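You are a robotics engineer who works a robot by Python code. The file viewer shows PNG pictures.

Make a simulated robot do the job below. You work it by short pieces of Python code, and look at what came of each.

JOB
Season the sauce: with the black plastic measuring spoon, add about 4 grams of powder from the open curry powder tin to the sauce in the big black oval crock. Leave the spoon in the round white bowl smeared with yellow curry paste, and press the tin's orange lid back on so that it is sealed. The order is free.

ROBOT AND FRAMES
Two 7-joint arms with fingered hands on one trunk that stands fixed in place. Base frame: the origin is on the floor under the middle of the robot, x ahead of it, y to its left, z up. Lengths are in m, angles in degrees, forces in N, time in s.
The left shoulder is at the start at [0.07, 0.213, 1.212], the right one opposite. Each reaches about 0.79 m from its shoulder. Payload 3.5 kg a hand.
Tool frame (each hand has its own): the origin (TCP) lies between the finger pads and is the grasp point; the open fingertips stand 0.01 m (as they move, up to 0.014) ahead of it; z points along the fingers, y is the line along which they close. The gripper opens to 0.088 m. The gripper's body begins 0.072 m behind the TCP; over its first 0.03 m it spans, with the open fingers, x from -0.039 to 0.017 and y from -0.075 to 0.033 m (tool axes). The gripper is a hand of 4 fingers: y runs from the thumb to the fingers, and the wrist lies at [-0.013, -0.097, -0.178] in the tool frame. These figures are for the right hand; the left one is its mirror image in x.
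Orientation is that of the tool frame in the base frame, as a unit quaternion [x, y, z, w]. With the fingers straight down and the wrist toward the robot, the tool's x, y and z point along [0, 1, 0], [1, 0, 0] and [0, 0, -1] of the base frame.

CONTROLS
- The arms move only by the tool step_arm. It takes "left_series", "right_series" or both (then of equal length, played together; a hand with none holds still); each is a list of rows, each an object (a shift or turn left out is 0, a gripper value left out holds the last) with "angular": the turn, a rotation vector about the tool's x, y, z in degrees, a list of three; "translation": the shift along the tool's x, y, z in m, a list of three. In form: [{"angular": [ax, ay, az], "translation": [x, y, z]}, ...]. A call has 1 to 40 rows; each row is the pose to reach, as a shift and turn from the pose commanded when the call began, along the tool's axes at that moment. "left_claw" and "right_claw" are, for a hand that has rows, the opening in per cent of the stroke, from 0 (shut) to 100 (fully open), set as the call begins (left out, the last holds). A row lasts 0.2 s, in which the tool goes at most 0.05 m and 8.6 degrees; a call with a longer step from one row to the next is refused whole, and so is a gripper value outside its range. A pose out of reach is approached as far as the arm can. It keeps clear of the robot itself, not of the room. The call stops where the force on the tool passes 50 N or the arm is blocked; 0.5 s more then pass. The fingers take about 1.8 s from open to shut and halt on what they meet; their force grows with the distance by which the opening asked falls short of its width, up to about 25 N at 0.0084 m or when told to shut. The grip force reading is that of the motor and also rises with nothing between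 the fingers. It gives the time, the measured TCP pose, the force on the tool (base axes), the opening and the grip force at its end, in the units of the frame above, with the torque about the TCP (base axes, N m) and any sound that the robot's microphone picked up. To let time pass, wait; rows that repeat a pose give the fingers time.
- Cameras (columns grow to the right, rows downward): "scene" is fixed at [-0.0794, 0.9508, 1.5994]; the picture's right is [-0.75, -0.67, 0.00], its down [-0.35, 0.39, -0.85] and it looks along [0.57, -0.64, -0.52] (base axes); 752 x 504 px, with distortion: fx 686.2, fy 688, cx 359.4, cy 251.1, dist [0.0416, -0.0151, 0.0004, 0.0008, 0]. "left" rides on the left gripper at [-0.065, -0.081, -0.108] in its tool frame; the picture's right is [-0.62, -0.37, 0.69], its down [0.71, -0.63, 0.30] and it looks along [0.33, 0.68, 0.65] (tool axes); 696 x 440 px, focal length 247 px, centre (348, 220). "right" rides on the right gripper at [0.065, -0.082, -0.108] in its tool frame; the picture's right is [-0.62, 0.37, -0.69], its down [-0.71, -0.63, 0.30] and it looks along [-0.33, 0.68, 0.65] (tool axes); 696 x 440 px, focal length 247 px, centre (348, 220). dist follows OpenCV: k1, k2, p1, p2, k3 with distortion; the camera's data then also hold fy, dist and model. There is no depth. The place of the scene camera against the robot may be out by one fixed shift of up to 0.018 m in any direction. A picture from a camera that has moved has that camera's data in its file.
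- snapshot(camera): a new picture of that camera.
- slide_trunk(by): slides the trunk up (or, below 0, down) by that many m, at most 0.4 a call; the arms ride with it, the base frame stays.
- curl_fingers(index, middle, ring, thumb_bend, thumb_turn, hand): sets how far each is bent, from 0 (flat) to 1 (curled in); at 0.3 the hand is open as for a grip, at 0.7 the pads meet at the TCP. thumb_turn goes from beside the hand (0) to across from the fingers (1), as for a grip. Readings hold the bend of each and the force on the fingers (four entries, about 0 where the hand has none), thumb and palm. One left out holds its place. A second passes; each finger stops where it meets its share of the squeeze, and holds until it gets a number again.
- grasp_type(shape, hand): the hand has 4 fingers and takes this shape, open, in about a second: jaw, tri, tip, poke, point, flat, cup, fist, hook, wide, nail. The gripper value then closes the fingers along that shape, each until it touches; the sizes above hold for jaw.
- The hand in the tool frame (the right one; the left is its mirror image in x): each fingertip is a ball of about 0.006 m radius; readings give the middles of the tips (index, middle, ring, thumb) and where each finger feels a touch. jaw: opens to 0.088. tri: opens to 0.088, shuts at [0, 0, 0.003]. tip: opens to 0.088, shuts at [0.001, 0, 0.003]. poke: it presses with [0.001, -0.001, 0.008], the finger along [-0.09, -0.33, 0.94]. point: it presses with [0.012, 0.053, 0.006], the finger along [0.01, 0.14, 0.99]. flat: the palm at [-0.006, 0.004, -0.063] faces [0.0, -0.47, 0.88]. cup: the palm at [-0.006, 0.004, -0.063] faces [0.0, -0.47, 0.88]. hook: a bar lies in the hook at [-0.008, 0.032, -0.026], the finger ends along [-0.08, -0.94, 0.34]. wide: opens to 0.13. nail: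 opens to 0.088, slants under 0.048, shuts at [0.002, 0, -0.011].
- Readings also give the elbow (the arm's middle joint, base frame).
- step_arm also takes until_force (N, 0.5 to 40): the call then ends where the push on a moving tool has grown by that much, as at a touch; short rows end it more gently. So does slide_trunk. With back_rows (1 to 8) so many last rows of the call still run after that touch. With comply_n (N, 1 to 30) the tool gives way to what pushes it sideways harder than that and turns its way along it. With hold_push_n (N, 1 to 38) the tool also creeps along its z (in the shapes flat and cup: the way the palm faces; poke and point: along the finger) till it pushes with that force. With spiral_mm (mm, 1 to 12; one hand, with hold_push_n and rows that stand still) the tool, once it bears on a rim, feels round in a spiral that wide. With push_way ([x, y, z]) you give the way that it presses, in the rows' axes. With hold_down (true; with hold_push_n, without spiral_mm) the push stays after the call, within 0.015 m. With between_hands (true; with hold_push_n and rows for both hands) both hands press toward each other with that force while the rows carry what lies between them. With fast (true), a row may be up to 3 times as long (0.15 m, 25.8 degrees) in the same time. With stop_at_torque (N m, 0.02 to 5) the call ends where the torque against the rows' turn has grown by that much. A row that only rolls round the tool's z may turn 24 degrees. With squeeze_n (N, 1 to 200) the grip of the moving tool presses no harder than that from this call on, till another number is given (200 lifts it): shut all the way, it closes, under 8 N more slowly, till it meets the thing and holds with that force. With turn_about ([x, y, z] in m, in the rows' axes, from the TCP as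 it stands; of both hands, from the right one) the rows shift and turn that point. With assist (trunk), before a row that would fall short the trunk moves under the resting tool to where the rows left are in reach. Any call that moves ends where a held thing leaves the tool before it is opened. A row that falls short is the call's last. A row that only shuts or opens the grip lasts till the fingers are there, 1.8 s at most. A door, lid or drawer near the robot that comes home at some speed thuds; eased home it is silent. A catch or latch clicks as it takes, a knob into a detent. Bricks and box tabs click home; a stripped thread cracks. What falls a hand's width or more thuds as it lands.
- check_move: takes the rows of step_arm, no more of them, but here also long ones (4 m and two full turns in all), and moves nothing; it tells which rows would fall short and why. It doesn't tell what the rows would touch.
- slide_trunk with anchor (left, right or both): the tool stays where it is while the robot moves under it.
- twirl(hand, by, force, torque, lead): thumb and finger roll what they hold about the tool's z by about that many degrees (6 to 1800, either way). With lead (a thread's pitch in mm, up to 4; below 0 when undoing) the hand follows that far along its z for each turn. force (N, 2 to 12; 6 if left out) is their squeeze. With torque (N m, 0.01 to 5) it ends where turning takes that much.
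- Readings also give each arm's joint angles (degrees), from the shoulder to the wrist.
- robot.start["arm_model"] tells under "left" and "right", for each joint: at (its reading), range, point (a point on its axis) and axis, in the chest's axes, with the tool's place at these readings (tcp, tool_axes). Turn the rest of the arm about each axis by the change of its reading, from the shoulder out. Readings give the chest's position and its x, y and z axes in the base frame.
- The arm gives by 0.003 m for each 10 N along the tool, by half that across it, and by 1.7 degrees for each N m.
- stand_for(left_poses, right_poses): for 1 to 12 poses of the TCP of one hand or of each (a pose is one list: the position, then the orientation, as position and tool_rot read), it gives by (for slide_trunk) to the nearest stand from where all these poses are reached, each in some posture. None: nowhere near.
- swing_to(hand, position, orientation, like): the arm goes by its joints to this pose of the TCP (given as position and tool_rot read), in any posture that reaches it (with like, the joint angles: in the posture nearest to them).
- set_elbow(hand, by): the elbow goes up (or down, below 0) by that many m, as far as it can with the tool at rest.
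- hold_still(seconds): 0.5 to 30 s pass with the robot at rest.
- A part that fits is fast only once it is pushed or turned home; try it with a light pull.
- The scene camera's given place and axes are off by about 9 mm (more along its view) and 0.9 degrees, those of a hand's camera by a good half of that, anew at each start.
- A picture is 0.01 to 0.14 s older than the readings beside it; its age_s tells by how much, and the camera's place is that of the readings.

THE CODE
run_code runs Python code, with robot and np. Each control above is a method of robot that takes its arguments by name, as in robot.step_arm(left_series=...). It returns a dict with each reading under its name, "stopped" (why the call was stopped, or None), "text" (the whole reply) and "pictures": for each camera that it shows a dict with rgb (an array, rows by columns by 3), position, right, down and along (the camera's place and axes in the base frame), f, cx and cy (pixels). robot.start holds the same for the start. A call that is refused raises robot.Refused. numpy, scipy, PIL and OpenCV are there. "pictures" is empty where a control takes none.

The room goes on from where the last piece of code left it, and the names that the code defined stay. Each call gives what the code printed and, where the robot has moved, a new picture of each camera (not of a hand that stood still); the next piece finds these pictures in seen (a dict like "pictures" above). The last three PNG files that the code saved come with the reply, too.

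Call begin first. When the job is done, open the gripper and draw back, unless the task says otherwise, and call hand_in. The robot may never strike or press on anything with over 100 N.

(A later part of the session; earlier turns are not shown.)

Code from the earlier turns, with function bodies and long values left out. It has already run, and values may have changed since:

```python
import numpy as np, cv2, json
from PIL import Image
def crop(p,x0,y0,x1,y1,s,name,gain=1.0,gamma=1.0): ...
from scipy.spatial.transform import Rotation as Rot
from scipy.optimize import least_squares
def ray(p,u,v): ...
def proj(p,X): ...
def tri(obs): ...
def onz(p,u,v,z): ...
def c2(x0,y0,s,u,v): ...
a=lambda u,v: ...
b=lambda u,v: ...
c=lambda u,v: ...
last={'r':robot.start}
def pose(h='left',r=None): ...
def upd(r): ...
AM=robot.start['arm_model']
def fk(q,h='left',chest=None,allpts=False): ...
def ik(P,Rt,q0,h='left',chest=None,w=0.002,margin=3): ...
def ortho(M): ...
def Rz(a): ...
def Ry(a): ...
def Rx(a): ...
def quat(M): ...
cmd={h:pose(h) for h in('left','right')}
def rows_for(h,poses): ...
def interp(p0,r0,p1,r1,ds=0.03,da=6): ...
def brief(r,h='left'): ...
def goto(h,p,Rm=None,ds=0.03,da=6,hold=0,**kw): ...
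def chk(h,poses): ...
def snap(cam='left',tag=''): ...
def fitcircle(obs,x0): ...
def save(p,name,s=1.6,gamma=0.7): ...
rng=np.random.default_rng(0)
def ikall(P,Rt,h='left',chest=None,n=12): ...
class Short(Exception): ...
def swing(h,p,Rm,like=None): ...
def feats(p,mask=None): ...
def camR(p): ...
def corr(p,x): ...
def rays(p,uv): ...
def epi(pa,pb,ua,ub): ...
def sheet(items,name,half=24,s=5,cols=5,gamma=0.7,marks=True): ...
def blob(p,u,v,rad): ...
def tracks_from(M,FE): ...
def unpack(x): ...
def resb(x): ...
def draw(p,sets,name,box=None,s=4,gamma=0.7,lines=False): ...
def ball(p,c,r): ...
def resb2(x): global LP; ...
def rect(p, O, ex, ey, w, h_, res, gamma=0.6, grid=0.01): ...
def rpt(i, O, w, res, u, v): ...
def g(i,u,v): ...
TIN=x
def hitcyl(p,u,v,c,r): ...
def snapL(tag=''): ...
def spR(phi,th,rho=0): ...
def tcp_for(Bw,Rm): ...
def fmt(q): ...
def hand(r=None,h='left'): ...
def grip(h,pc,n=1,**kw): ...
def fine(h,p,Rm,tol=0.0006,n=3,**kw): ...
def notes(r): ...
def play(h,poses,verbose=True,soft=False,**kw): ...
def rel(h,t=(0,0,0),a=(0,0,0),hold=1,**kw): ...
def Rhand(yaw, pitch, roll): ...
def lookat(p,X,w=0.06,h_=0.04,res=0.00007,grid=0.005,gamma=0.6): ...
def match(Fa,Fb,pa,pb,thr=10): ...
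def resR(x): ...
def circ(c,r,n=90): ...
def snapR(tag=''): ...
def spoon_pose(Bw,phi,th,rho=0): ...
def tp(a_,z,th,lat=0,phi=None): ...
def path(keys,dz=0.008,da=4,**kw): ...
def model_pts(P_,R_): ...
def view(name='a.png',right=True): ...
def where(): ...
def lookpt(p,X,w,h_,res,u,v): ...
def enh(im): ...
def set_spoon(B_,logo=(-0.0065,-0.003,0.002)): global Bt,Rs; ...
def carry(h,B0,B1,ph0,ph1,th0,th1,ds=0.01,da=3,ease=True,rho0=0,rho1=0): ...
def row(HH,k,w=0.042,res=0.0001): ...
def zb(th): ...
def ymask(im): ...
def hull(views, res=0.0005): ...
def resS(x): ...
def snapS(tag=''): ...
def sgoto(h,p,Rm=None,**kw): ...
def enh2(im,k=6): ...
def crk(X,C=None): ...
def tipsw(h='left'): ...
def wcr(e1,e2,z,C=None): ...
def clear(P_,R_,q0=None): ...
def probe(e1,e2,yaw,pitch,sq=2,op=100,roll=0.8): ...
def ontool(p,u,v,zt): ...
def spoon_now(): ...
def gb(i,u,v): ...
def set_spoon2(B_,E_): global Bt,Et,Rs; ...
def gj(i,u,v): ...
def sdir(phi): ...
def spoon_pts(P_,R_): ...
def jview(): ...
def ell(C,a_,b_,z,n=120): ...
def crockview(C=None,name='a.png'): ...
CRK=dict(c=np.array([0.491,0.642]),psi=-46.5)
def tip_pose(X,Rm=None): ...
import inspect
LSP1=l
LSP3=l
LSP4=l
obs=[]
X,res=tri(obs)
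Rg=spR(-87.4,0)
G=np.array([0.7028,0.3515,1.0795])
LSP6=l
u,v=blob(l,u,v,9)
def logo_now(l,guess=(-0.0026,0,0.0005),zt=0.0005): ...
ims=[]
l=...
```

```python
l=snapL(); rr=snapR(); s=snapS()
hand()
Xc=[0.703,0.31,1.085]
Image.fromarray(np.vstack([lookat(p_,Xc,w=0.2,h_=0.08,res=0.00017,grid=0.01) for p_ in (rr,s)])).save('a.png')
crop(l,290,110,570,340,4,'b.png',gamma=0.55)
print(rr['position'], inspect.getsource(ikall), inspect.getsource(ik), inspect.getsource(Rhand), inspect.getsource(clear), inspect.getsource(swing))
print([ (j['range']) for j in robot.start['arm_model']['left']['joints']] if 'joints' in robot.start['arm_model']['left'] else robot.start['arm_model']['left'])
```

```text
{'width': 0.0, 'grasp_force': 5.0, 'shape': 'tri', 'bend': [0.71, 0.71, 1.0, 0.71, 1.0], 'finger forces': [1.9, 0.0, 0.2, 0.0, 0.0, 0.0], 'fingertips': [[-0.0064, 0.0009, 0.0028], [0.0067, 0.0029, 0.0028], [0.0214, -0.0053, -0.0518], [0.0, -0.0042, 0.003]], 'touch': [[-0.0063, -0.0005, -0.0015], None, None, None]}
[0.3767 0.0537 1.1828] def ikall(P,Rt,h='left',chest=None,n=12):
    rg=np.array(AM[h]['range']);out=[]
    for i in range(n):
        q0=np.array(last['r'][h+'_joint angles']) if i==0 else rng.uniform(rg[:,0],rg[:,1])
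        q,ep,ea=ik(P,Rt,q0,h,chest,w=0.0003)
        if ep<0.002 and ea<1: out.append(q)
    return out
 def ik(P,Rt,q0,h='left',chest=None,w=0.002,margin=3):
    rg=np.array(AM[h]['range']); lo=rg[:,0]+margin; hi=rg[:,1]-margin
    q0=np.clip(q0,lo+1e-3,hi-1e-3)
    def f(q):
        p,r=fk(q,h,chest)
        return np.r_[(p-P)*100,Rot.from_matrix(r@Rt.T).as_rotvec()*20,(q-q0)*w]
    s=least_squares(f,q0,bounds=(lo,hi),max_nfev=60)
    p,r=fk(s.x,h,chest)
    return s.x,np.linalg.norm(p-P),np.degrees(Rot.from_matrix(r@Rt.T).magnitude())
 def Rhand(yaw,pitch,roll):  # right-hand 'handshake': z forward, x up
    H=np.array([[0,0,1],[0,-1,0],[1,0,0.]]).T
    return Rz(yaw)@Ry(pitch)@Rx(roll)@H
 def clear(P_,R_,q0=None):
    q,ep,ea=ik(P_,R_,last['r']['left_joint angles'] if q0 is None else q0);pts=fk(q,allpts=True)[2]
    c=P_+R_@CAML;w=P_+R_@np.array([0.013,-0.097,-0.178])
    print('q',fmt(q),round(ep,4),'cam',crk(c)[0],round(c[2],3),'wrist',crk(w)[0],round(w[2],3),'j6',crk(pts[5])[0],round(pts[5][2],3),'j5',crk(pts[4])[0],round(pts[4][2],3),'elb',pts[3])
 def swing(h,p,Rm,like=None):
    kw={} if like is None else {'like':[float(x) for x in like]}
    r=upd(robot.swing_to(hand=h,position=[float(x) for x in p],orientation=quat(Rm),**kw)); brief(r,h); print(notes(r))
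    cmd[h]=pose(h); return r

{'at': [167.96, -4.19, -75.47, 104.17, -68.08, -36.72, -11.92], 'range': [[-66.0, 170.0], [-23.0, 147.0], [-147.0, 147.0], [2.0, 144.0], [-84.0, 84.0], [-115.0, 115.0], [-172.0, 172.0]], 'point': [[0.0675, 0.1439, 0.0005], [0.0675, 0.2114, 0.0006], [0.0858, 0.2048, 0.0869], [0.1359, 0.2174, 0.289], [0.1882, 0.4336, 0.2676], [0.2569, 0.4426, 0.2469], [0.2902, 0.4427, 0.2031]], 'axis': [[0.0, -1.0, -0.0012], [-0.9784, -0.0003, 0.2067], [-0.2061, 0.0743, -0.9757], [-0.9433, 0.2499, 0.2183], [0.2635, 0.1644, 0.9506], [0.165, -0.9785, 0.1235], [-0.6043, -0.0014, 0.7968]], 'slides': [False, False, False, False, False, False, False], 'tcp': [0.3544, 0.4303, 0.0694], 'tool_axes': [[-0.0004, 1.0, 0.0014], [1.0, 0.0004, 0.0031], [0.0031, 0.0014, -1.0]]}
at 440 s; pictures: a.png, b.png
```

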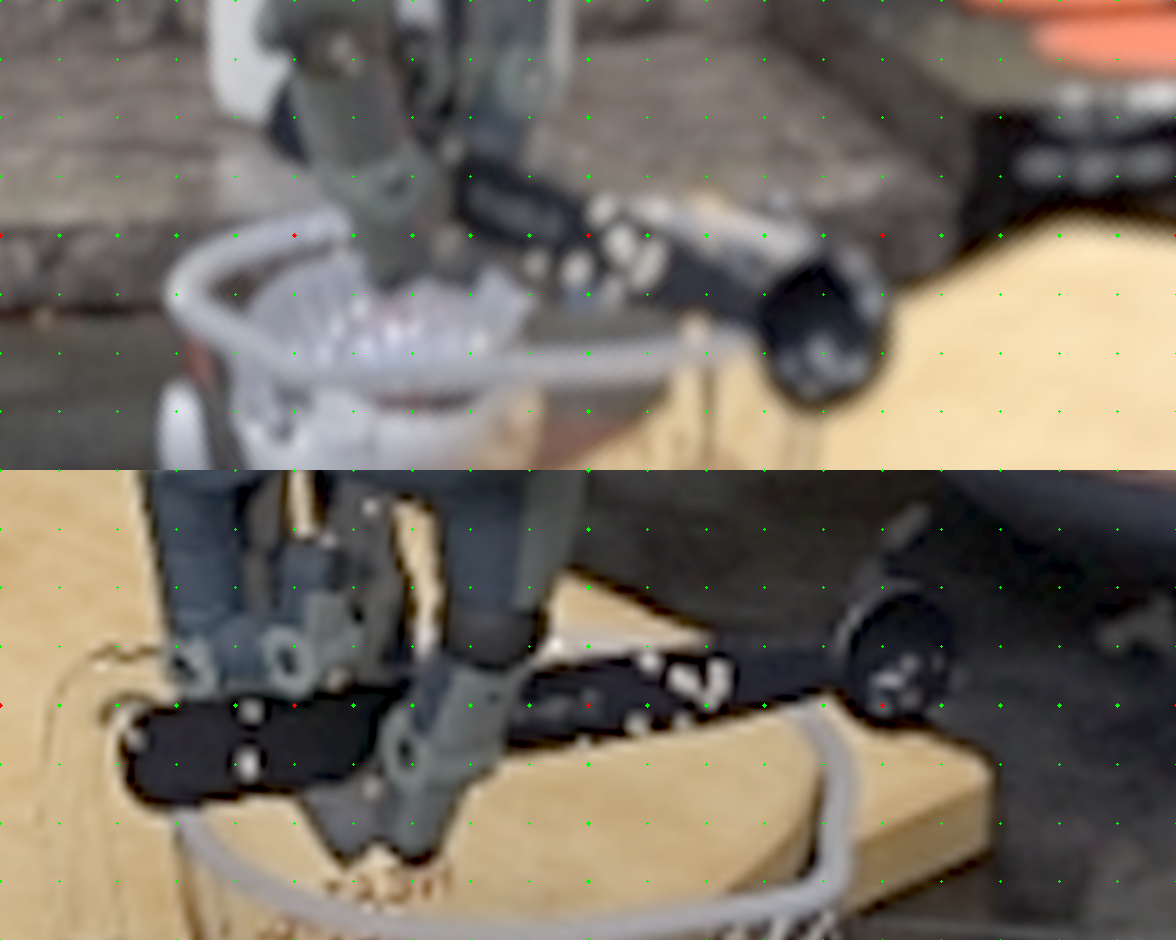

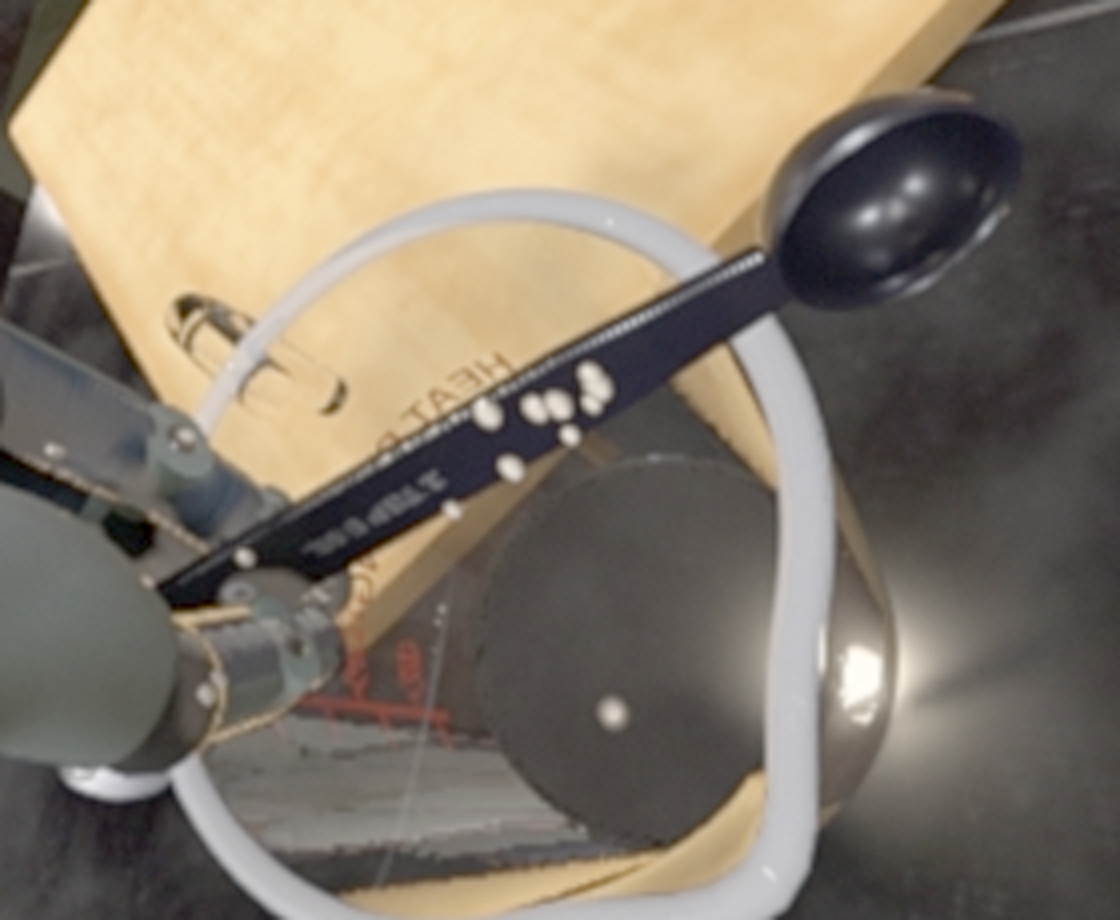

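```python
def face_grip(alpha=0,L=0.1):
    a=np.radians(alpha); xs=np.array([np.cos(a),0,-np.sin(a)]); zs=np.array([0,1.,0]); ys=np.cross(zs,xs)
    return np.array([0,0,0.0025])-xs*L, np.array([xs,ys,zs]).T
def sp2(Bw,phi,th,rho,Bt_,Rs_):
    Rm=spR(phi,th,rho)@Rs_.T; return np.array(Bw)-Rm@Bt_,Rm
import time
t0=time.time()
rg=np.array(AM['left']['range'])
for alpha in (0,25):
    Bt_,Rs_=face_grip(alpha)
    for phi in (-90,-60,-30,0,30,60,90):
        out=[]
        for (z,th) in ((1.15,0),(1.003,65),(1.03,27)):
            P_,R_=sp2([TIN[0],TIN[1],z],phi,th,0,Bt_,Rs_)
            qs=ikall(P_,R_,n=6)
            if qs:
                m=[np.min(np.minimum(q-rg[:,0],rg[:,1]-q)) for q in qs]; q=qs[int(np.argmax(m))]
                out.append((len(qs),np.round(q).astype(int).tolist()))
            else: out.append(None)
        print(alpha,phi,out)
print(time.time()-t0)
```

```text
0 -90 [None, None, None]
0 -60 [None, None, None]
0 -30 [(4, [129, 44, 16, 63, -8, -105, 57]), None, None]
0 0 [(3, [149, 66, 29, 97, 41, -65, 52]), None, (5, [127, 47, 5, 79, -50, -81, 125])]
0 30 [(5, [128, 84, 69, 124, 47, -25, 87]), (4, [84, 59, 103, 70, 78, -69, 88]), (4, [107, 79, 72, 111, 39, -40, 94])]
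0 60 [(4, [103, 68, 101, 137, 61, 15, 129]), (2, [39, 75, 144, 110, 30, -30, 139]), (4, [58, 75, 127, 129, 42, 3, 121])]
0 90 [(3, [46, 22, 141, 129, -35, 112, 10]), (2, [-55, 108, -144, 128, -8, 16, 159]), (5, [127, 47, 45, 131, 27, 38, 169])]
25 -90 [None, None, None]
25 -60 [None, None, None]
25 -30 [(3, [140, 56, 28, 78, 54, -81, 28]), None, (5, [130, 38, 12, 71, 31, -90, 53])]
25 0 [(3, [83, 88, 117, 116, 59, -36, 72]), (5, [122, 31, 22, 60, 48, -103, 90]), (2, [145, 67, 29, 103, 41, -53, 86])]
25 30 [(5, [112, 83, 92, 141, 55, 3, 118]), (4, [134, 60, 35, 94, 20, -61, 149]), (3, [127, 80, 59, 127, 44, -15, 122])]
25 60 [None, (6, [145, 16, -26, 112, -62, -15, -161]), (1, [109, 62, 81, 135, 56, 21, 166])]
25 90 [(3, [135, 7, 58, 113, 81, 12, -146]), (3, [154, 18, -7, 125, -27, 15, -143]), (3, [143, 11, 34, 123, 40, 21, -134])]
25.653823852539062
at 440 s; pictures: none, as the robot has not moved
```

```python
rg=np.array(AM['left']['range'],float);mid=rg.mean(1);half=(rg[:,1]-rg[:,0])/2
def ikm(P,Rt,q0):
    lo=rg[:,0]+1;hi=rg[:,1]-1;q0=np.clip(q0,lo+1e-3,hi-1e-3)
    def f(q):
        p,r=fk(q,'left')
        return np.r_[(p-P)*300,Rot.from_matrix(r@Rt.T).as_rotvec()*60,(q-q0)*0.004,0.5*((q-mid)/half)**3]
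    s=least_squares(f,q0,bounds=(lo,hi),max_nfev=25)
    p,r=fk(s.x,'left');return s.x,np.linalg.norm(p-P),np.degrees(Rot.from_matrix(r@Rt.T).magnitude())
def track(ps,q):
    out=[];worst=0;m=999
    for P_,R_ in ps:
        q,ep,ea=ikm(P_,R_,q);out.append(q);worst=max(worst,ep*1000,ea);m=min(m,np.min(np.minimum(q-rg[:,0],rg[:,1]-q)))
    return out,round(worst,1),round(m)
I_=lambda q:np.round(q).astype(int).tolist()
seed=np.array([128,70,55,115,40,-30,90.])
t0=time.time()
for alpha in (0,30):
    Bt_,Rs_=face_grip(alpha)
    for phi in (-15,0,15,30,45):
        ps=[sp2([TIN[0],TIN[1],z],phi,th,0,Bt_,Rs_) for z,th in((1.16,0),(1.13,35),(1.1,65),(1.003,65),(1.02,35),(1.07,0))]
        qs,w_,m=track(ps,seed); print('scoop',alpha,phi,w_,m,I_(qs[0]),I_(qs[3]),I_(qs[5]))
Bt_,Rs_=face_grip(0); print(sp2([0,0,0],-87,0,90,Bt_,Rs_)[1].round(2))
print(time.time()-t0)
```

```text
scoop 0 -15 34.0 1 [144, 50, 16, 81, 25, -88, 44] [109, 40, 35, 55, 0, -114, 117] [132, 48, 3, 81, -25, -79, 72]
scoop 0 0 8.7 1 [141, 68, 45, 94, 56, -64, 45] [102, 44, 49, 52, 0, -114, 129] [145, 49, -7, 99, -22, -60, 76]
scoop 0 15 0.0 11 [129, 80, 68, 111, 54, -44, 68] [108, 51, 50, 65, 30, -98, 109] [121, 82, 58, 112, 42, -37, 61]
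scoop 0 30 0.0 19 [126, 83, 73, 124, 49, -26, 88] [96, 65, 79, 81, 41, -74, 114] [106, 85, 74, 125, 38, -17, 78]
scoop 0 45 0.0 11 [127, 79, 74, 133, 47, -6, 108] [90, 76, 83, 98, 20, -54, 137] [104, 82, 76, 133, 35, 5, 95]
scoop 30 -15 6.4 1 [134, 81, 63, 101, 64, -50, 55] [121, 29, 16, 56, 7, -108, 118] [155, 51, -19, 106, -25, -49, 82]
scoop 30 0 0.0 8 [126, 90, 77, 120, 57, -32, 79] [127, 36, 24, 67, 34, -95, 110] [125, 93, 58, 121, 45, -25, 70]
scoop 30 15 0.0 9 [126, 90, 79, 134, 54, -13, 102] [126, 50, 44, 79, 50, -75, 118] [118, 93, 64, 135, 39, -3, 88]
scoop 30 30 1.7 1 [129, 80, 78, 143, 57, 6, 127] [119, 63, 65, 92, 52, -55, 136] [106, 84, 74, 143, 40, 21, 109]
scoop 30 45 9.7 1 [109, 59, 103, 143, 81, 19, 159] [109, 70, 80, 104, 49, -37, 154] [70, 59, 123, 143, 80, 40, 146]
[[-0.05 -1.   -0.  ]
 [ 1.   -0.05 -0.  ]
 [ 0.   -0.    1.  ]]
4.596418142318726
at 440 s; pictures: none, as the robot has not moved
```

```python
Bt_,Rs_=face_grip(0)
def tilt(phi,th,rho): return np.degrees(np.arccos(-spR(phi,th,rho)[2,2]))
t0=time.time()
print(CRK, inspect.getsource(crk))
for Bp in ((0.49,0.61),):
  for phi2 in (45,60,75):
    car=[sp2([TIN[0]+(Bp[0]-TIN[0])*t,TIN[1]+(Bp[1]-TIN[1])*t,1.19],30+(phi2-30)*t,0,0,Bt_,Rs_) for t in np.linspace(0,1,4)]
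    qs,w_,m=track(car,np.array([126,83,73,124,49,-26,88.])); print('carry',phi2,w_,m,I_(qs[-1])); q2=qs[-1]
    for dphi in (0,-45,-80):
        for th in (0,25):
            ps=[sp2([*Bp,1.18],phi2+dphi*t,th*t,-122*t,Bt_,Rs_) for t in np.linspace(0,1,7)[1:]]
            q_,w_,m=track(ps,q2); print('   roll',dphi,th,round(tilt(0,th,-122)),w_,m,I_(q_[2]),I_(q_[-1]))
    ps=[sp2([*Bp,1.18],phi2,118*t,0,Bt_,Rs_) for t in np.linspace(0,1,7)[1:]]
    q_,w_,m=track(ps,q2); print('   pitch',w_,m,I_(q_[2]),I_(q_[-1]))
print(time.time()-t0)
```

```text
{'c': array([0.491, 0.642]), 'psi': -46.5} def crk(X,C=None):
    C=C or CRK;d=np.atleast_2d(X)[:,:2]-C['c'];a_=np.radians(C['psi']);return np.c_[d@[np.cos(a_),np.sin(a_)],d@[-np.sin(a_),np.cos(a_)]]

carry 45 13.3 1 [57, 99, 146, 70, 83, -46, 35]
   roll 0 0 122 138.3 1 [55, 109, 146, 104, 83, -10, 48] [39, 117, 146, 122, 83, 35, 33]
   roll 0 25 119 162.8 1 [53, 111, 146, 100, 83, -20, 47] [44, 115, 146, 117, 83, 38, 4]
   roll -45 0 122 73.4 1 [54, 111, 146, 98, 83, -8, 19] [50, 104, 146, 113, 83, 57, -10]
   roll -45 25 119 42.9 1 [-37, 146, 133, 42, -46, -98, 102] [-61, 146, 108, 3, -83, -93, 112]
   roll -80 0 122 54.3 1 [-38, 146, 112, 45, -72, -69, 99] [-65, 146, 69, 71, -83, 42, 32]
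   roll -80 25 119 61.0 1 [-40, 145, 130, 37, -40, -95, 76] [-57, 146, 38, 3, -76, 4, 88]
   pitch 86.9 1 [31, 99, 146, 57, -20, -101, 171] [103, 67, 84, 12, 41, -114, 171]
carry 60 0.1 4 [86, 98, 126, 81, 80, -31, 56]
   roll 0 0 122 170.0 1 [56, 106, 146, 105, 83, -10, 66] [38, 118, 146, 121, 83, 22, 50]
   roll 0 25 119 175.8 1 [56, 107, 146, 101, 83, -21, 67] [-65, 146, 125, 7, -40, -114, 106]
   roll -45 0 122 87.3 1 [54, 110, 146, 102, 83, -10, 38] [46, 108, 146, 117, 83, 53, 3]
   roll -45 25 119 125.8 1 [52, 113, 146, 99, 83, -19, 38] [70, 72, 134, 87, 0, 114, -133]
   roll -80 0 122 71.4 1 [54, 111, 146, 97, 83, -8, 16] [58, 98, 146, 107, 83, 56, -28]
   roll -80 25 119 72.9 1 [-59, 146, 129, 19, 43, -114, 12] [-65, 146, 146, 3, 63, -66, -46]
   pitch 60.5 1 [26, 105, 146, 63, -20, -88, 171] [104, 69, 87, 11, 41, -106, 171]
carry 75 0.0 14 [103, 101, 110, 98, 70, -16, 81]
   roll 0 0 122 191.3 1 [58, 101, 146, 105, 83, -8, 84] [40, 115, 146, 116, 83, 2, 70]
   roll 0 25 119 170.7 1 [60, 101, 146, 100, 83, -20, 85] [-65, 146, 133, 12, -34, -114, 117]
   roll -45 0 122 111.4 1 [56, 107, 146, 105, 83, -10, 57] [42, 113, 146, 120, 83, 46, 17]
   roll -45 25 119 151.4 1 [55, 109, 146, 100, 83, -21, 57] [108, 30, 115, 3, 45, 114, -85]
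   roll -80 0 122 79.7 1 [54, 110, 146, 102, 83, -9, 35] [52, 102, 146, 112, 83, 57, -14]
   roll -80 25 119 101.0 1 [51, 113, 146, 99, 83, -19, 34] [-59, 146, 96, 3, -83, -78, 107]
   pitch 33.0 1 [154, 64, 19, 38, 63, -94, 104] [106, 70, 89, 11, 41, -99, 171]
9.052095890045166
at 440 s; pictures: none, as the robot has not moved
```

```python
A_=AM['left'];AX=np.array(A_['axis']);AX/=np.linalg.norm(AX,axis=1)[:,None];PT=np.array(A_['point']);Q0=np.array(A_['at'])
def bfk(Q,dz=0):
    n=len(Q);Rm=np.tile(np.eye(3),(n,1,1));t=np.zeros((n,3));ax=[];pt=[]
    for i in range(7):
        ax.append(Rm@AX[i]);pt.append(Rm@PT[i]+t)
        Ri=Rot.from_rotvec(np.radians(Q[:,i]-Q0[i])[:,None]*AX[i]).as_matrix()
        t=t+np.einsum('nij,nj->ni',Rm,PT[i]-Ri@PT[i]);Rm=Rm@Ri
    c=np.array(last['r']['chest position'])+[0,0,dz]
    return Rm@np.array(A_['tcp'])+t+c,Rm@np.array(A_['tool_axes']).T,np.stack(ax,1),np.stack(pt,1)+c
q=np.array(last['r']['left_joint angles']);print(bfk(q[None])[0],fk(q)[0],pose()[0])
def bik(P,Rt,Q,it=60,mar=6,dz=0):
    Q=Q.copy();lo=rg[:,0]+mar;hi=rg[:,1]-mar;Q=np.clip(Q,lo,hi)
    for k in range(it):
        p,r,ax,pt=bfk(Q,dz);e=np.c_[P-p,0.25*Rot.from_matrix(Rt@r.transpose(0,2,1)).as_rotvec()]
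        J=np.concatenate([np.cross(ax,p[:,None]-pt),0.25*ax],2).transpose(0,2,1)
        for _ in range(2):
            dq=np.einsum('nji,nj->ni',J,np.linalg.solve(J@J.transpose(0,2,1)+1e-4*np.eye(6),e[...,None])[...,0])
            blk=((Q<=lo+1e-6)&(dq<0))|((Q>=hi-1e-6)&(dq>0));J=J*(~blk)[:,None,:]
        dq=np.degrees(dq);dq*=np.minimum(1,20/np.maximum(np.abs(dq).max(1),1e-9))[:,None]
        Q=np.clip(Q+dq,lo,hi)
    p,r,ax,pt=bfk(Q,dz);e=np.c_[P-p,0.25*Rot.from_matrix(Rt@r.transpose(0,2,1)).as_rotvec()]
    return Q,np.linalg.norm(e,axis=1),pt
def reach(ps,ns=16,dz=0):
    P=np.repeat([p for p,_ in ps],ns,0);Rt=np.repeat([r for _,r in ps],ns,0)
    Q=rng.uniform([60,0,-60,20,-70,-90,-60],[160,100,120,130,70,60,165],(len(P),7))
    Q,e,pt=bik(P,Rt,Q,dz=dz);return Q.reshape(len(ps),ns,7),(e<0.002).reshape(len(ps),ns)
t0=time.time()
Bp=(0.48,0.60,1.19);phis=np.arange(-60,121,15)
for th in (0,30):
  print('theta',th,phis)
  for rho in (0,-20,-40,-60,-80,-100,-120):
    Q,ok=reach([sp2(Bp,ph,th,rho,Bt_,Rs_) for ph in phis])
    print(rho,' '.join((f'{int(q_[o][:,2].min()):4d}:{int(q_[o][:,2].max()):<4d}' if o.any() else '    .    ') for q_,o in zip(Q,ok)))
print('pitch')
for th in (40,60,80,100,118):
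    Q,ok=reach([sp2(Bp,ph,th,0,Bt_,Rs_) for ph in phis])
    print(th,' '.join((f'{int(q_[o][:,2].min()):4d}:{int(q_[o][:,2].max()):<4d}' if o.any() else '    .    ') for q_,o in zip(Q,ok)))
print(time.time()-t0)
```

```text
[[0.7015 0.3509 1.0836]] [0.701  0.3507 1.0805] [0.7038 0.3514 1.0788]
theta 0 [-60 -45 -30 -15   0  15  30  45  60  75  90 105 120]
0     .         .         .         .         .         .      -19:-4    140:140   -68:129   -73:128   -72:118   -58:140  -104:68  
-20     .         .         .         .         .      -27:-20   -24:140   -59:140   -69:140   -67:-60   -72:-61   -41:36    -77:41  
-40     .         .         .         .      -37:-24   -46:-32   -54:-19   -66:-51   -60:-53   -50:-43   -51:17    -72:21    -68:21  
-60     .         .      -43:138   -56:-25   -66:-22   -68:-16   -76:-14   -73:-12   -65:-11   -44:-14   -41:-20   -30:-21   -26:-12 
-80  -48:140   -80:15    -87:2    -103:-33  -104:-5    -99:-9    -76:-12   -81:-21   -56:-38   -50:-41   -35:-35      .         .    
-100 -140:48    -82:-59  -112:-52   -82:-42  -119:-25  -123:-8   -110:-14   -89:-33   -69:-52      .         .         .         .    
-120 -138:121  -111:139  -102:-51   -48:-34  -116:-7   -138:-10   -54:-20   -85:-49   -82:-63      .         .         .         .    
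theta 30 [-60 -45 -30 -15   0  15  30  45  60  75  90 105 120]
0     .         .         .         .         .         .         .      -13:-13   141:141      .       89:140    59:140    49:140 
-20     .         .         .         .         .         .         .         .      -18:-10   -22:0     -51:-51   -62:-59   -68:55  
-40     .         .         .         .         .         .         .         .         .      -18:-8    -17:-9    -16:0     -30:16  
-60     .         .         .         .         .         .         .         .         .         .         .         .         .    
-80 -101:140   -99:141   -88:141   -77:-46   -68:-55   -68:-55      .         .         .         .         .         .         .    
-100  -94:41   -130:-46  -108:4    -128:-7    -77:-23   -86:-54   -79:-64      .         .         .         .         .         .    
-120 -102:100  -110:-48  -113:125  -130:-3   -125:-12  -133:-26   -95:-65   -89:-77      .         .         .         .         .    
pitch
40     .         .         .         .         .         .         .         .       -4:4     140:140   -62:140   -68:140   -61:140 
60     .         .         .         .         .         .         .         .       24:24      5:58     57:138   -62:140   -71:140 
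80     .         .         .         .         .         .         .         .         .       34:82     -7:58     63:135   -66:134 
100     .         .         .         .         .         .         .         .         .         .       20:61   -140:117  -124:119 
118     .         .         .         .         .         .         .         .         .         .      -63:119  -136:70   -116:113 
4.562286376953125
at 440 s; pictures: none, as the robot has not moved
```

```python
t0=time.time()
Bp=(0.48,0.60,1.19);phis=np.arange(-60,121,15)
for alpha in (40,):
 Bt_,Rs_=face_grip(alpha)
 for th in (0,20):
  print('alpha',alpha,'theta',th,phis)
  for rho in (0,-20,-40,-60,-80,-100,-120):
    Q,ok=reach([sp2(Bp,ph,th,rho,Bt_,Rs_) for ph in phis],ns=20)
    print(f'{rho:5d}',' '.join((f'{int(q_[o][:,2].min()):4d}:{int(q_[o][:,2].max()):<4d}' if o.any() else '    .    ') for q_,o in zip(Q,ok)))
Bt_,Rs_=face_grip(0)
for ph,rho in ((60,0),(60,-40),(45,-60),(30,-80),(15,-100),(0,-120)):
    Q,ok=reach([sp2(Bp,ph,0,rho,Bt_,Rs_)],ns=30)
    for q in Q[0][ok[0]][:3]: print(ph,rho,I_(q),bfk(q[None])[3][0,3].round(2),bfk(q[None])[3][0,5].round(2))
print(time.time()-t0)
```

```text
alpha 40 theta 0 [-60 -45 -30 -15   0  15  30  45  60  75  90 105 120]
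    0     .         .         .         .      -21:140   140:140   -78:116   -80:124   -74:137   -52:-52   -41:-37   -41:7     -41:-13 
  -20     .         .         .      -20:-6    -13:140   -77:140   -78:138   -88:-70   -76:-59      .      -51:23    -49:-19  -107:-11 
  -40     .         .         .      -48:140   -80:140   -81:-73   -92:-69   -84:-61  -100:-47   -47:-29   -19:16    -93:9     -58:-23 
  -60     .         .      -56:0     -84:140   -77:140  -100:-69  -101:-59  -107:-46  -112:-26    -5:7     -63:-2    -53:-36   -40:-39 
  -80     .      -54:140   -77:140   -93:140   -83:-68  -100:-58  -121:-44  -125:-26   -37:0    -102:-9    -61:-43   -51:-51      .    
 -100 -114:27    -83:139   -93:126  -123:131  -102:-62   -78:-44  -133:-20   -36:-2    -38:-9    -93:-37   -73:-62      .         .    
 -120  -54:125  -119:112   -86:111  -116:107  -108:140  -140:39    -36:-7    -30:-9   -137:-23   -89:-68      .         .         .    
alpha 40 theta 20 [-60 -45 -30 -15   0  15  30  45  60  75  90 105 120]
    0     .         .         .         .         .      -27:141   140:140   -74:139      .      -84:-84   -93:-50   -73:-30   -70:19  
  -20     .         .         .         .      -36:-23   -25:140   -68:-68   -78:-67   -62:-61   -81:-78   -45:-45   -82:26    -86:-32 
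  -40     .         .         .      -41:140   -54:-28   -71:-60   -72:-60   -81:-56   -66:-48   -79:7     -73:7     -58:-1    -36:-20 
  -60     .         .      -51:140   -75:-9    -89:-56   -92:-53   -88:-50   -85:-33   -72:-6    -64:-15   -38:-29   -41:-24      .    
  -80  -19:-10   -63:5     -94:-61  -100:-61   -95:-57  -111:-48   -65:-31   -64:-8    -81:-19   -56:-43   -52:-46      .         .    
 -100  -53:136   -94:140  -104:141  -110:-64  -104:-55  -109:-41  -128:-10  -121:-10   -97:-30   -72:-60      .         .         .    
 -120 -127:136   -91:134  -125:132   -90:141   -96:-51  -124:-32   -43:-5   -138:-13  -116:-35   -87:-74      .         .         .    
60 0 [90, 101, 122, 87, 78, -32, 59] [0.04 0.51 1.23] [0.27 0.59 1.29]
60 0 [163, 37, -68, 87, -76, -33, 133] [0.15 0.41 1.41] [0.27 0.59 1.29]
60 0 [90, 101, 122, 87, 78, -32, 59] [0.04 0.51 1.23] [0.27 0.59 1.29]
60 -40 [153, 19, -63, 79, -62, -57, 143] [0.2  0.33 1.45] [0.36 0.54 1.38]
60 -40 [163, 21, -50, 85, -29, -63, 123] [0.17 0.34 1.46] [0.36 0.54 1.38]
60 -40 [156, 19, -60, 81, -55, -59, 139] [0.2  0.34 1.45] [0.36 0.54 1.38]
45 -60 [141, 16, -73, 65, -78, -63, 142] [0.25 0.32 1.42] [0.4  0.52 1.39]
45 -60 [154, 14, -52, 80, -18, -72, 100] [0.21 0.3  1.45] [0.4  0.52 1.39]
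45 -60 [141, 16, -73, 65, -78, -63, 142] [0.25 0.32 1.42] [0.4  0.52 1.39]
30 -80 [152, 24, -14, 72, 77, -49, 25] [0.22 0.34 1.43] [0.41 0.49 1.38]
30 -80 [150, 7, -43, 84, 24, -62, 58] [0.24 0.27 1.45] [0.41 0.49 1.38]
30 -80 [152, 12, -34, 81, 42, -59, 46] [0.23 0.29 1.45] [0.41 0.49 1.38]
15 -100 [155, 11, -26, 93, 54, -32, 36] [0.22 0.28 1.46] [0.4  0.45 1.35]
15 -100 [144, -6, -52, 98, 15, -39, 55] [0.26 0.21 1.44] [0.4  0.45 1.35]
15 -100 [150, 2, -39, 96, 35, -37, 45] [0.24 0.24 1.45] [0.4  0.45 1.35]
0 -120 [157, 12, -23, 110, 56, 1, 39] [0.21 0.28 1.46] [0.37 0.43 1.3 ]
0 -120 [162, 28, -7, 107, 78, 10, 32] [0.18 0.36 1.45] [0.37 0.43 1.3 ]
0 -120 [162, 28, -7, 107, 78, 10, 32] [0.18 0.36 1.45] [0.37 0.43 1.3 ]
3.12015700340271
at 440 s; pictures: none, as the robot has not moved
```

```python
print(onz(l,515,160,1.083))
cmd['left']=pose('left')
P,R=cmd['left']
r=goto('left',[P[0],P[1],1.0855],R,ds=0.002,hold=1); hand()
l0=snapL()
grip('left',5,n=3)
l=snapL(); rr=snapR(); s=snapS()
Image.fromarray(np.vstack([lookat(p_,Xc,w=0.2,h_=0.08,res=0.00017,grid=0.01) for p_ in (rr,s)])).save('a.png')
Image.fromarray(np.hstack([draw(x,[],None,(300,110,560,330),3,gamma=0.55) for x in (l0,l)])).save('b.png')
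```

```text
[0.6849 0.2518 1.083 ]
t=441.2 stop=None p=[0.7041, 0.3509, 1.0875] F=[-0.2, -0.3, -1.2] w=0.0 g=5.0 q=[123.2, 19.3, 7.4, 52.4, 9.1, -32.7, -22.3] chestz=1.2089 {}
   err [ 0.0003 -0.0005  0.002 ] 0.0
{'width': 0.0, 'grasp_force': 5.0, 'shape': 'tri', 'bend': [0.71, 0.71, 1.0, 0.71, 1.0], 'finger forces': [1.9, 0.1, 0.2, 0.0, 0.0, 0.0], 'fingertips': [[-0.0064, 0.0009, 0.0028], [0.0067, 0.0029, 0.0028], [0.0216, -0.0042, -0.0545], [0.0, -0.0042, 0.003]], 'touch': [[-0.0061, -0.0005, -0.0011], None, None, None]}
{'width': 0.0058, 'grasp_force': 0.0, 'shape': 'tri', 'bend': [0.69, 0.69, 0.95, 0.67, 1.0], 'finger forces': [0.0, 0.0, 0.0, 0.0, 0.0, 0.0], 'fingertips': [[-0.0083, 0.0085, 0.0021], [0.0071, 0.0083, 0.0033], [0.021, -0.0056, -0.0472], [0.0001, -0.0088, 0.0021]]}
None []
at 443 s; pictures: scene, left, a.png, b.png
```

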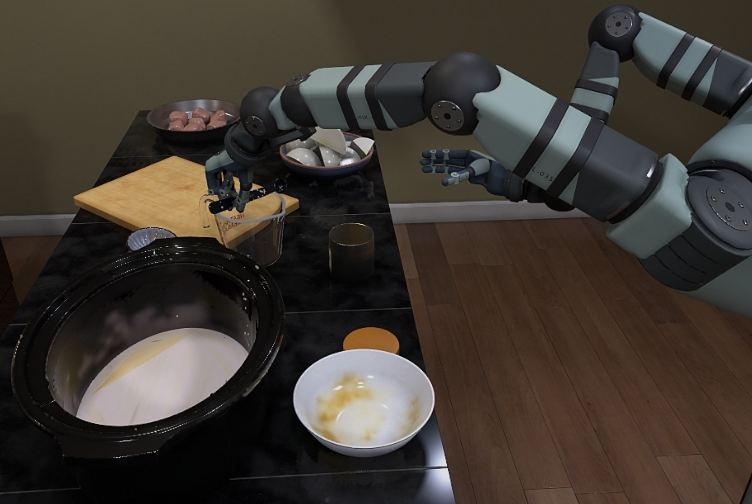

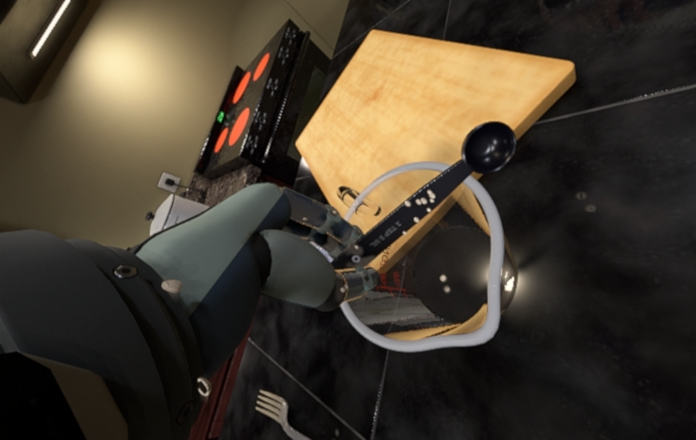

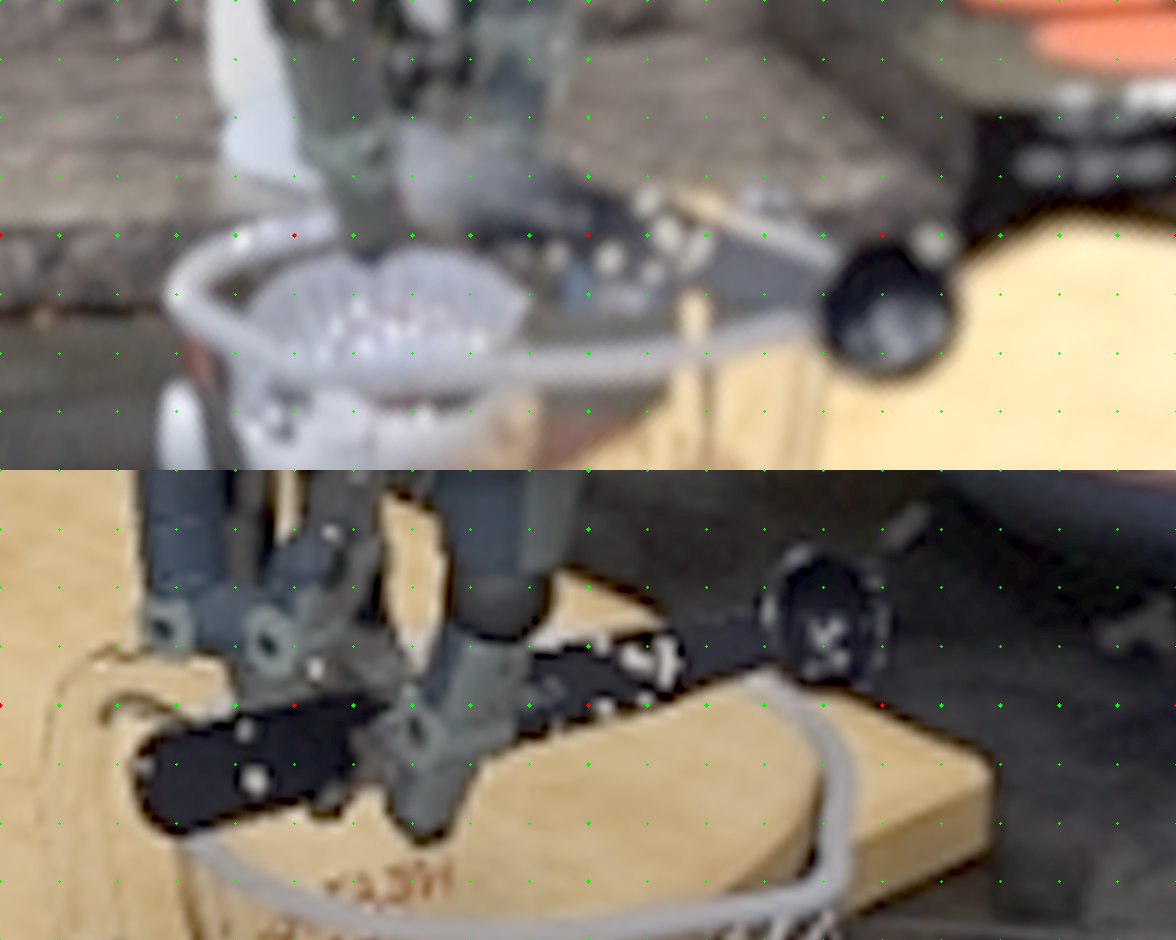

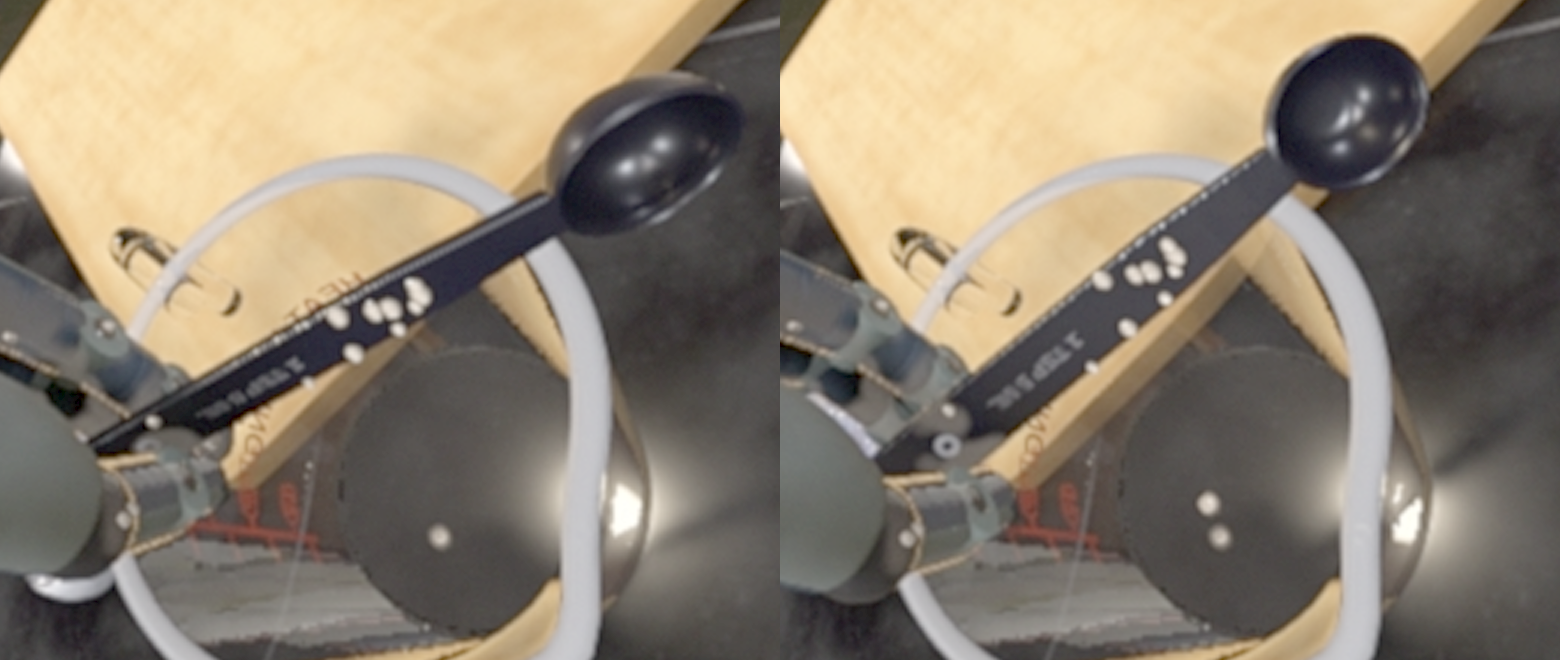

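```python
zt=1.0805
Lg=onz(LSP6,*obs[-1][1:],zt); B0=onz(LSP6,484.5,141,zt); print(Lg,B0,np.linalg.norm(Lg-B0))
xs=(Lg-B0)/np.linalg.norm(Lg-B0); zs=np.array([0,0,-1.]); RS0=np.array([xs,np.cross(zs,xs),zs]).T
FE={'logo':(Lg-B0)@RS0,'bowl':np.zeros(3)}
for k,(u,v) in {'A':(408,204.5),'B':(415,220),'D':(363.2,251.2),'E':(426.5,208.3)}.items():
    FE[k]=(onz(LSP6,u,v,zt+0.0008)-B0)@RS0
for k,(u,v) in {'T1':(439,247),'T2':(453,249)}.items(): pass
print(FE)
def fit_spoon(ob,B_,R_):
    def f(x):
        Rm=Rot.from_rotvec(x[3:]).as_matrix()@R_
        return np.concatenate([proj(p_,B_+x[:3]+Rm@FE[k])[0]-[u,v] for p_,k,u,v in ob])
    s_=least_squares(f,np.zeros(6),x_scale=[.001]*3+[.02]*3)
    return B_+s_.x[:3],Rot.from_rotvec(s_.x[3:]).as_matrix()@R_,s_.fun
ob=[(l,'A',407.3,203.7),(l,'B',416,219.3),(l,'D',356.7,247),(l,'logo',355.7,258.3),(l,'bowl',489,147.3),(l,'E',428.5,209.7)]
p_,u,v=lookpt(s,Xc,0.2,0.08,0.00017,826,612-470); ob.append((s,'bowl',u,v))
p_,u,v=lookpt(rr,Xc,0.2,0.08,0.00017,886,312); ob.append((rr,'bowl',u,v))
for o_ in (ob[:6],ob):
    Bw,Rw,res=fit_spoon(o_,B0,RS0@Rx(-45)); P,R=l['tcp']
    print(Bw,res.round(1)); print('in tool B',R.T@(Bw-P),'logo',R.T@(Bw+Rw@FE['logo']-P),'normal',-R.T@Rw[:,2],'tilt',np.degrees(np.arccos(-Rw[2,2])))
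```

```text
[0.7023 0.3482 1.0805] [0.7058 0.2521 1.0805] 0.0962258820549663
{'logo': array([0.0962, 0.    , 0.    ]), 'bowl': array([0., 0., 0.]), 'A': array([ 0.0493,  0.0054, -0.0008]), 'B': array([ 0.052 , -0.0058, -0.0008]), 'D': array([ 0.0897,  0.0044, -0.0008]), 'E': array([ 0.0431, -0.0055, -0.0008])}
[0.7041 0.2526 1.0823] [-0.  -0.2  0.4  0.6  0.7  0.5 -0.8 -0.6 -0.1 -0.2 -0.2 -0.1]
in tool B [-0.0982 -0.0053  0.0055] logo [-0.0025  0.0009 -0.003 ] normal [ 0.0048 -0.832  -0.5547] tilt 56.46643429026046
[0.7048 0.2526 1.0815] [ 0.1 -0.4  0.5  0.5  0.8  0.4 -0.8 -0.5 -0.6 -0.1 -0.1 -0.2  1.1  1.  -0.7 -0.1]
in tool B [-0.0982 -0.0046  0.0063] logo [-0.0026  0.0007 -0.0033] normal [-0.0102 -0.8269 -0.5622] tilt 55.945694897909945
at 443 s; pictures: none, as the robot has not moved
```

```python
grip('left',9,n=3)
l=snapL(); rr=snapR(); s=snapS()
Image.fromarray(np.vstack([lookat(p_,Xc,w=0.2,h_=0.08,res=0.00017,grid=0.01) for p_ in (rr,s)])).save('a.png')
draw(l,[],'b.png',(300,100,560,330),4,gamma=0.55);
```

```text
{'width': 0.0095, 'grasp_force': 0.0, 'shape': 'tri', 'bend': [0.67, 0.67, 0.95, 0.66, 1.0], 'finger forces': [0.0, 0.1, 0.1, 0.0, 0.0, 0.0], 'fingertips': [[-0.0084, 0.0093, 0.0033], [0.0066, 0.0097, 0.0034], [0.021, -0.0056, -0.0472], [0.0008, -0.0106, 0.0015]]}
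None []
at 444 s; pictures: scene, left, a.png, b.png
```

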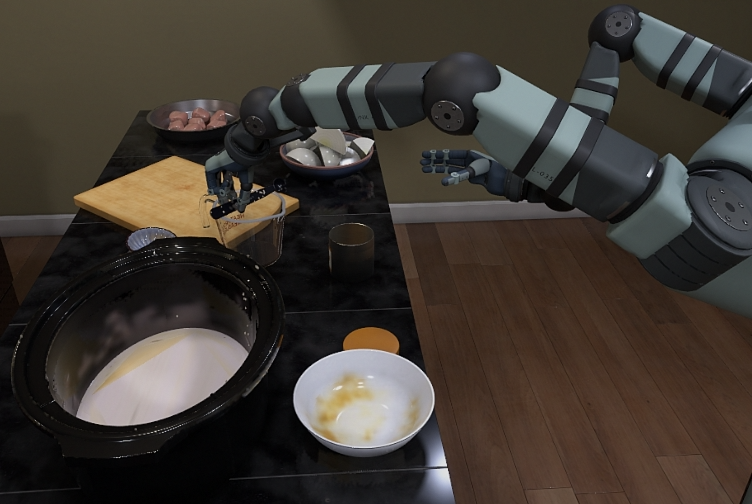

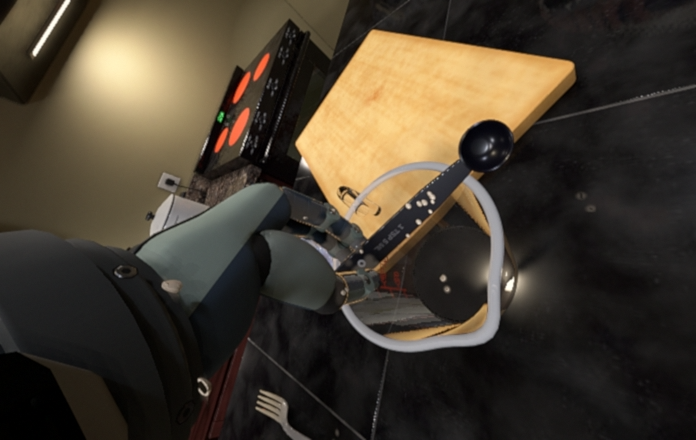

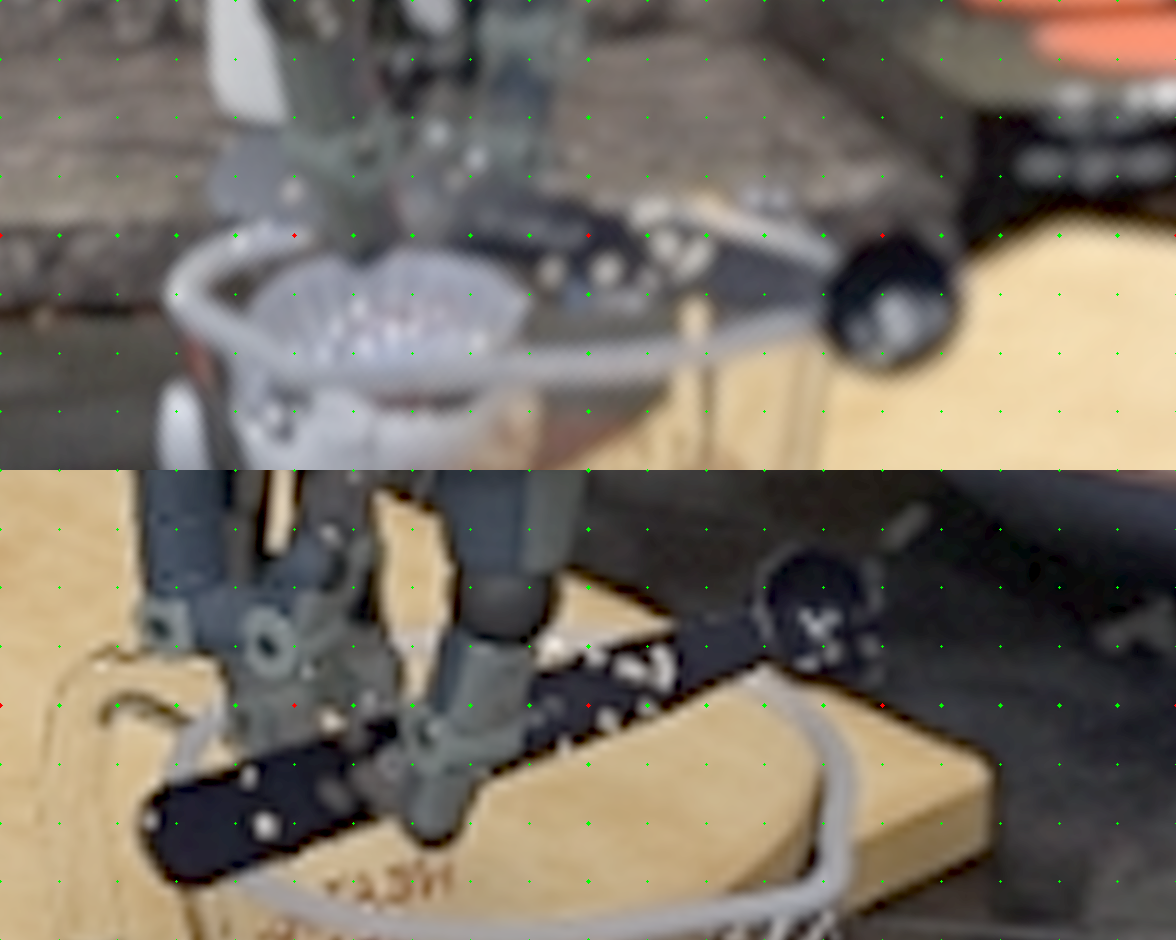

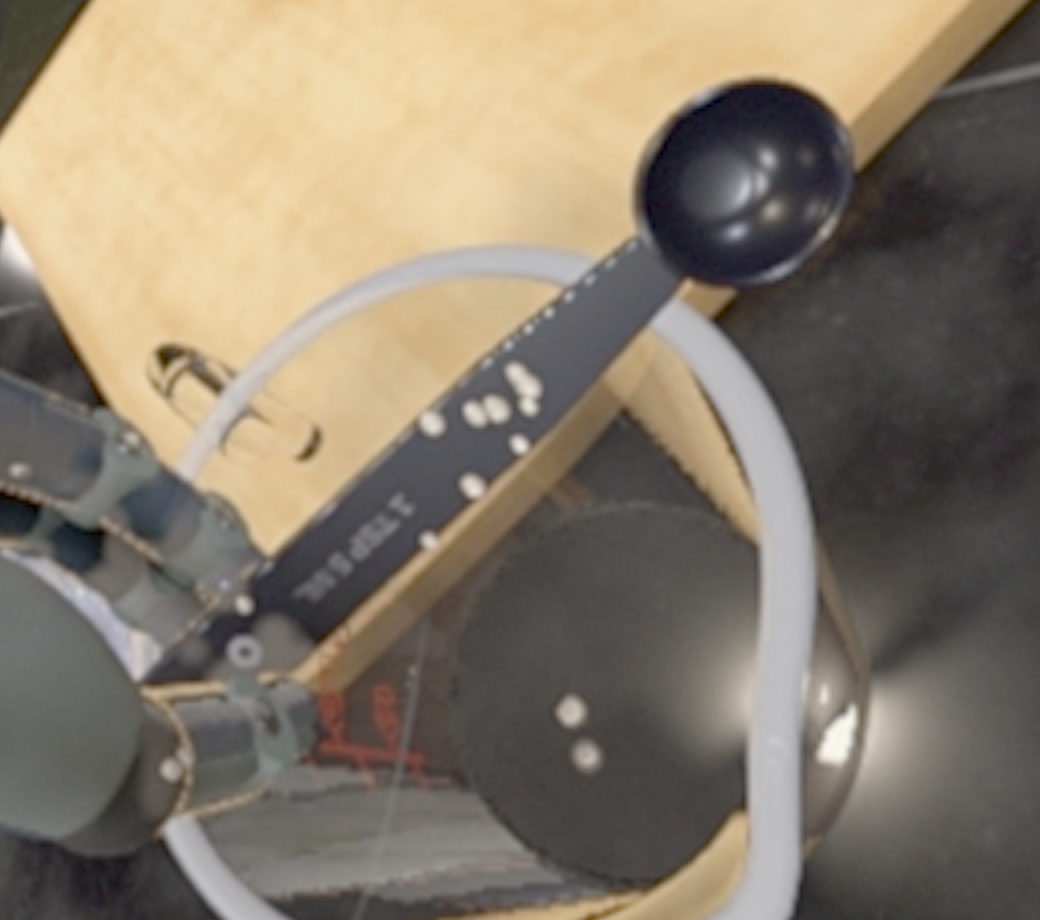

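```python
c4=lambda u,v:(u/4+300,v/4+100)
ob=[(l,'A',*c4(432,423)),(l,'B',*c4(473,487)),(l,'D',*c4(243,605)),(l,'logo',*c4(244,652)),(l,'bowl',*c4(745,183)),(l,'E',*c4(519,444))]
p_,u,v=lookpt(s,Xc,0.2,0.08,0.00017,820,612-470); ob.append((s,'bowl',u,v))
p_,u,v=lookpt(rr,Xc,0.2,0.08,0.00017,890,305); ob.append((rr,'bowl',u,v))
for o_ in (ob[:6],ob):
    Bw,Rw,res=fit_spoon(o_,B0,RS0@Rx(-45)); P,R=l['tcp']
    print(Bw,res.round(1)); print('in tool B',R.T@(Bw-P),'logo',R.T@(Bw+Rw@FE['logo']-P),'normal',-R.T@Rw[:,2],'tilt',np.degrees(np.arccos(-Rw[2,2])))
```

```text
[0.7053 0.2529 1.0832] [-0.  -0.2  0.2  0.4  1.   0.4 -1.  -0.6 -0.2 -0.2  0.   0.2]
in tool B [-0.0979 -0.0041  0.0047] logo [-0.0018 -0.0014  0.0013] normal [-0.0039 -0.727  -0.6866] tilt 46.79270208421648
[0.7063 0.2529 1.082 ] [ 0.2 -0.4  0.4  0.2  1.   0.3 -1.1 -0.4 -0.7  0.1  0.2  0.   1.   0.4 -0.6  0.1]
in tool B [-0.098  -0.0031  0.0058] logo [-0.0019 -0.0017  0.0009] normal [-0.025  -0.7116 -0.7021] tilt 45.554868467680656
at 444 s; pictures: none, as the robot has not moved
```

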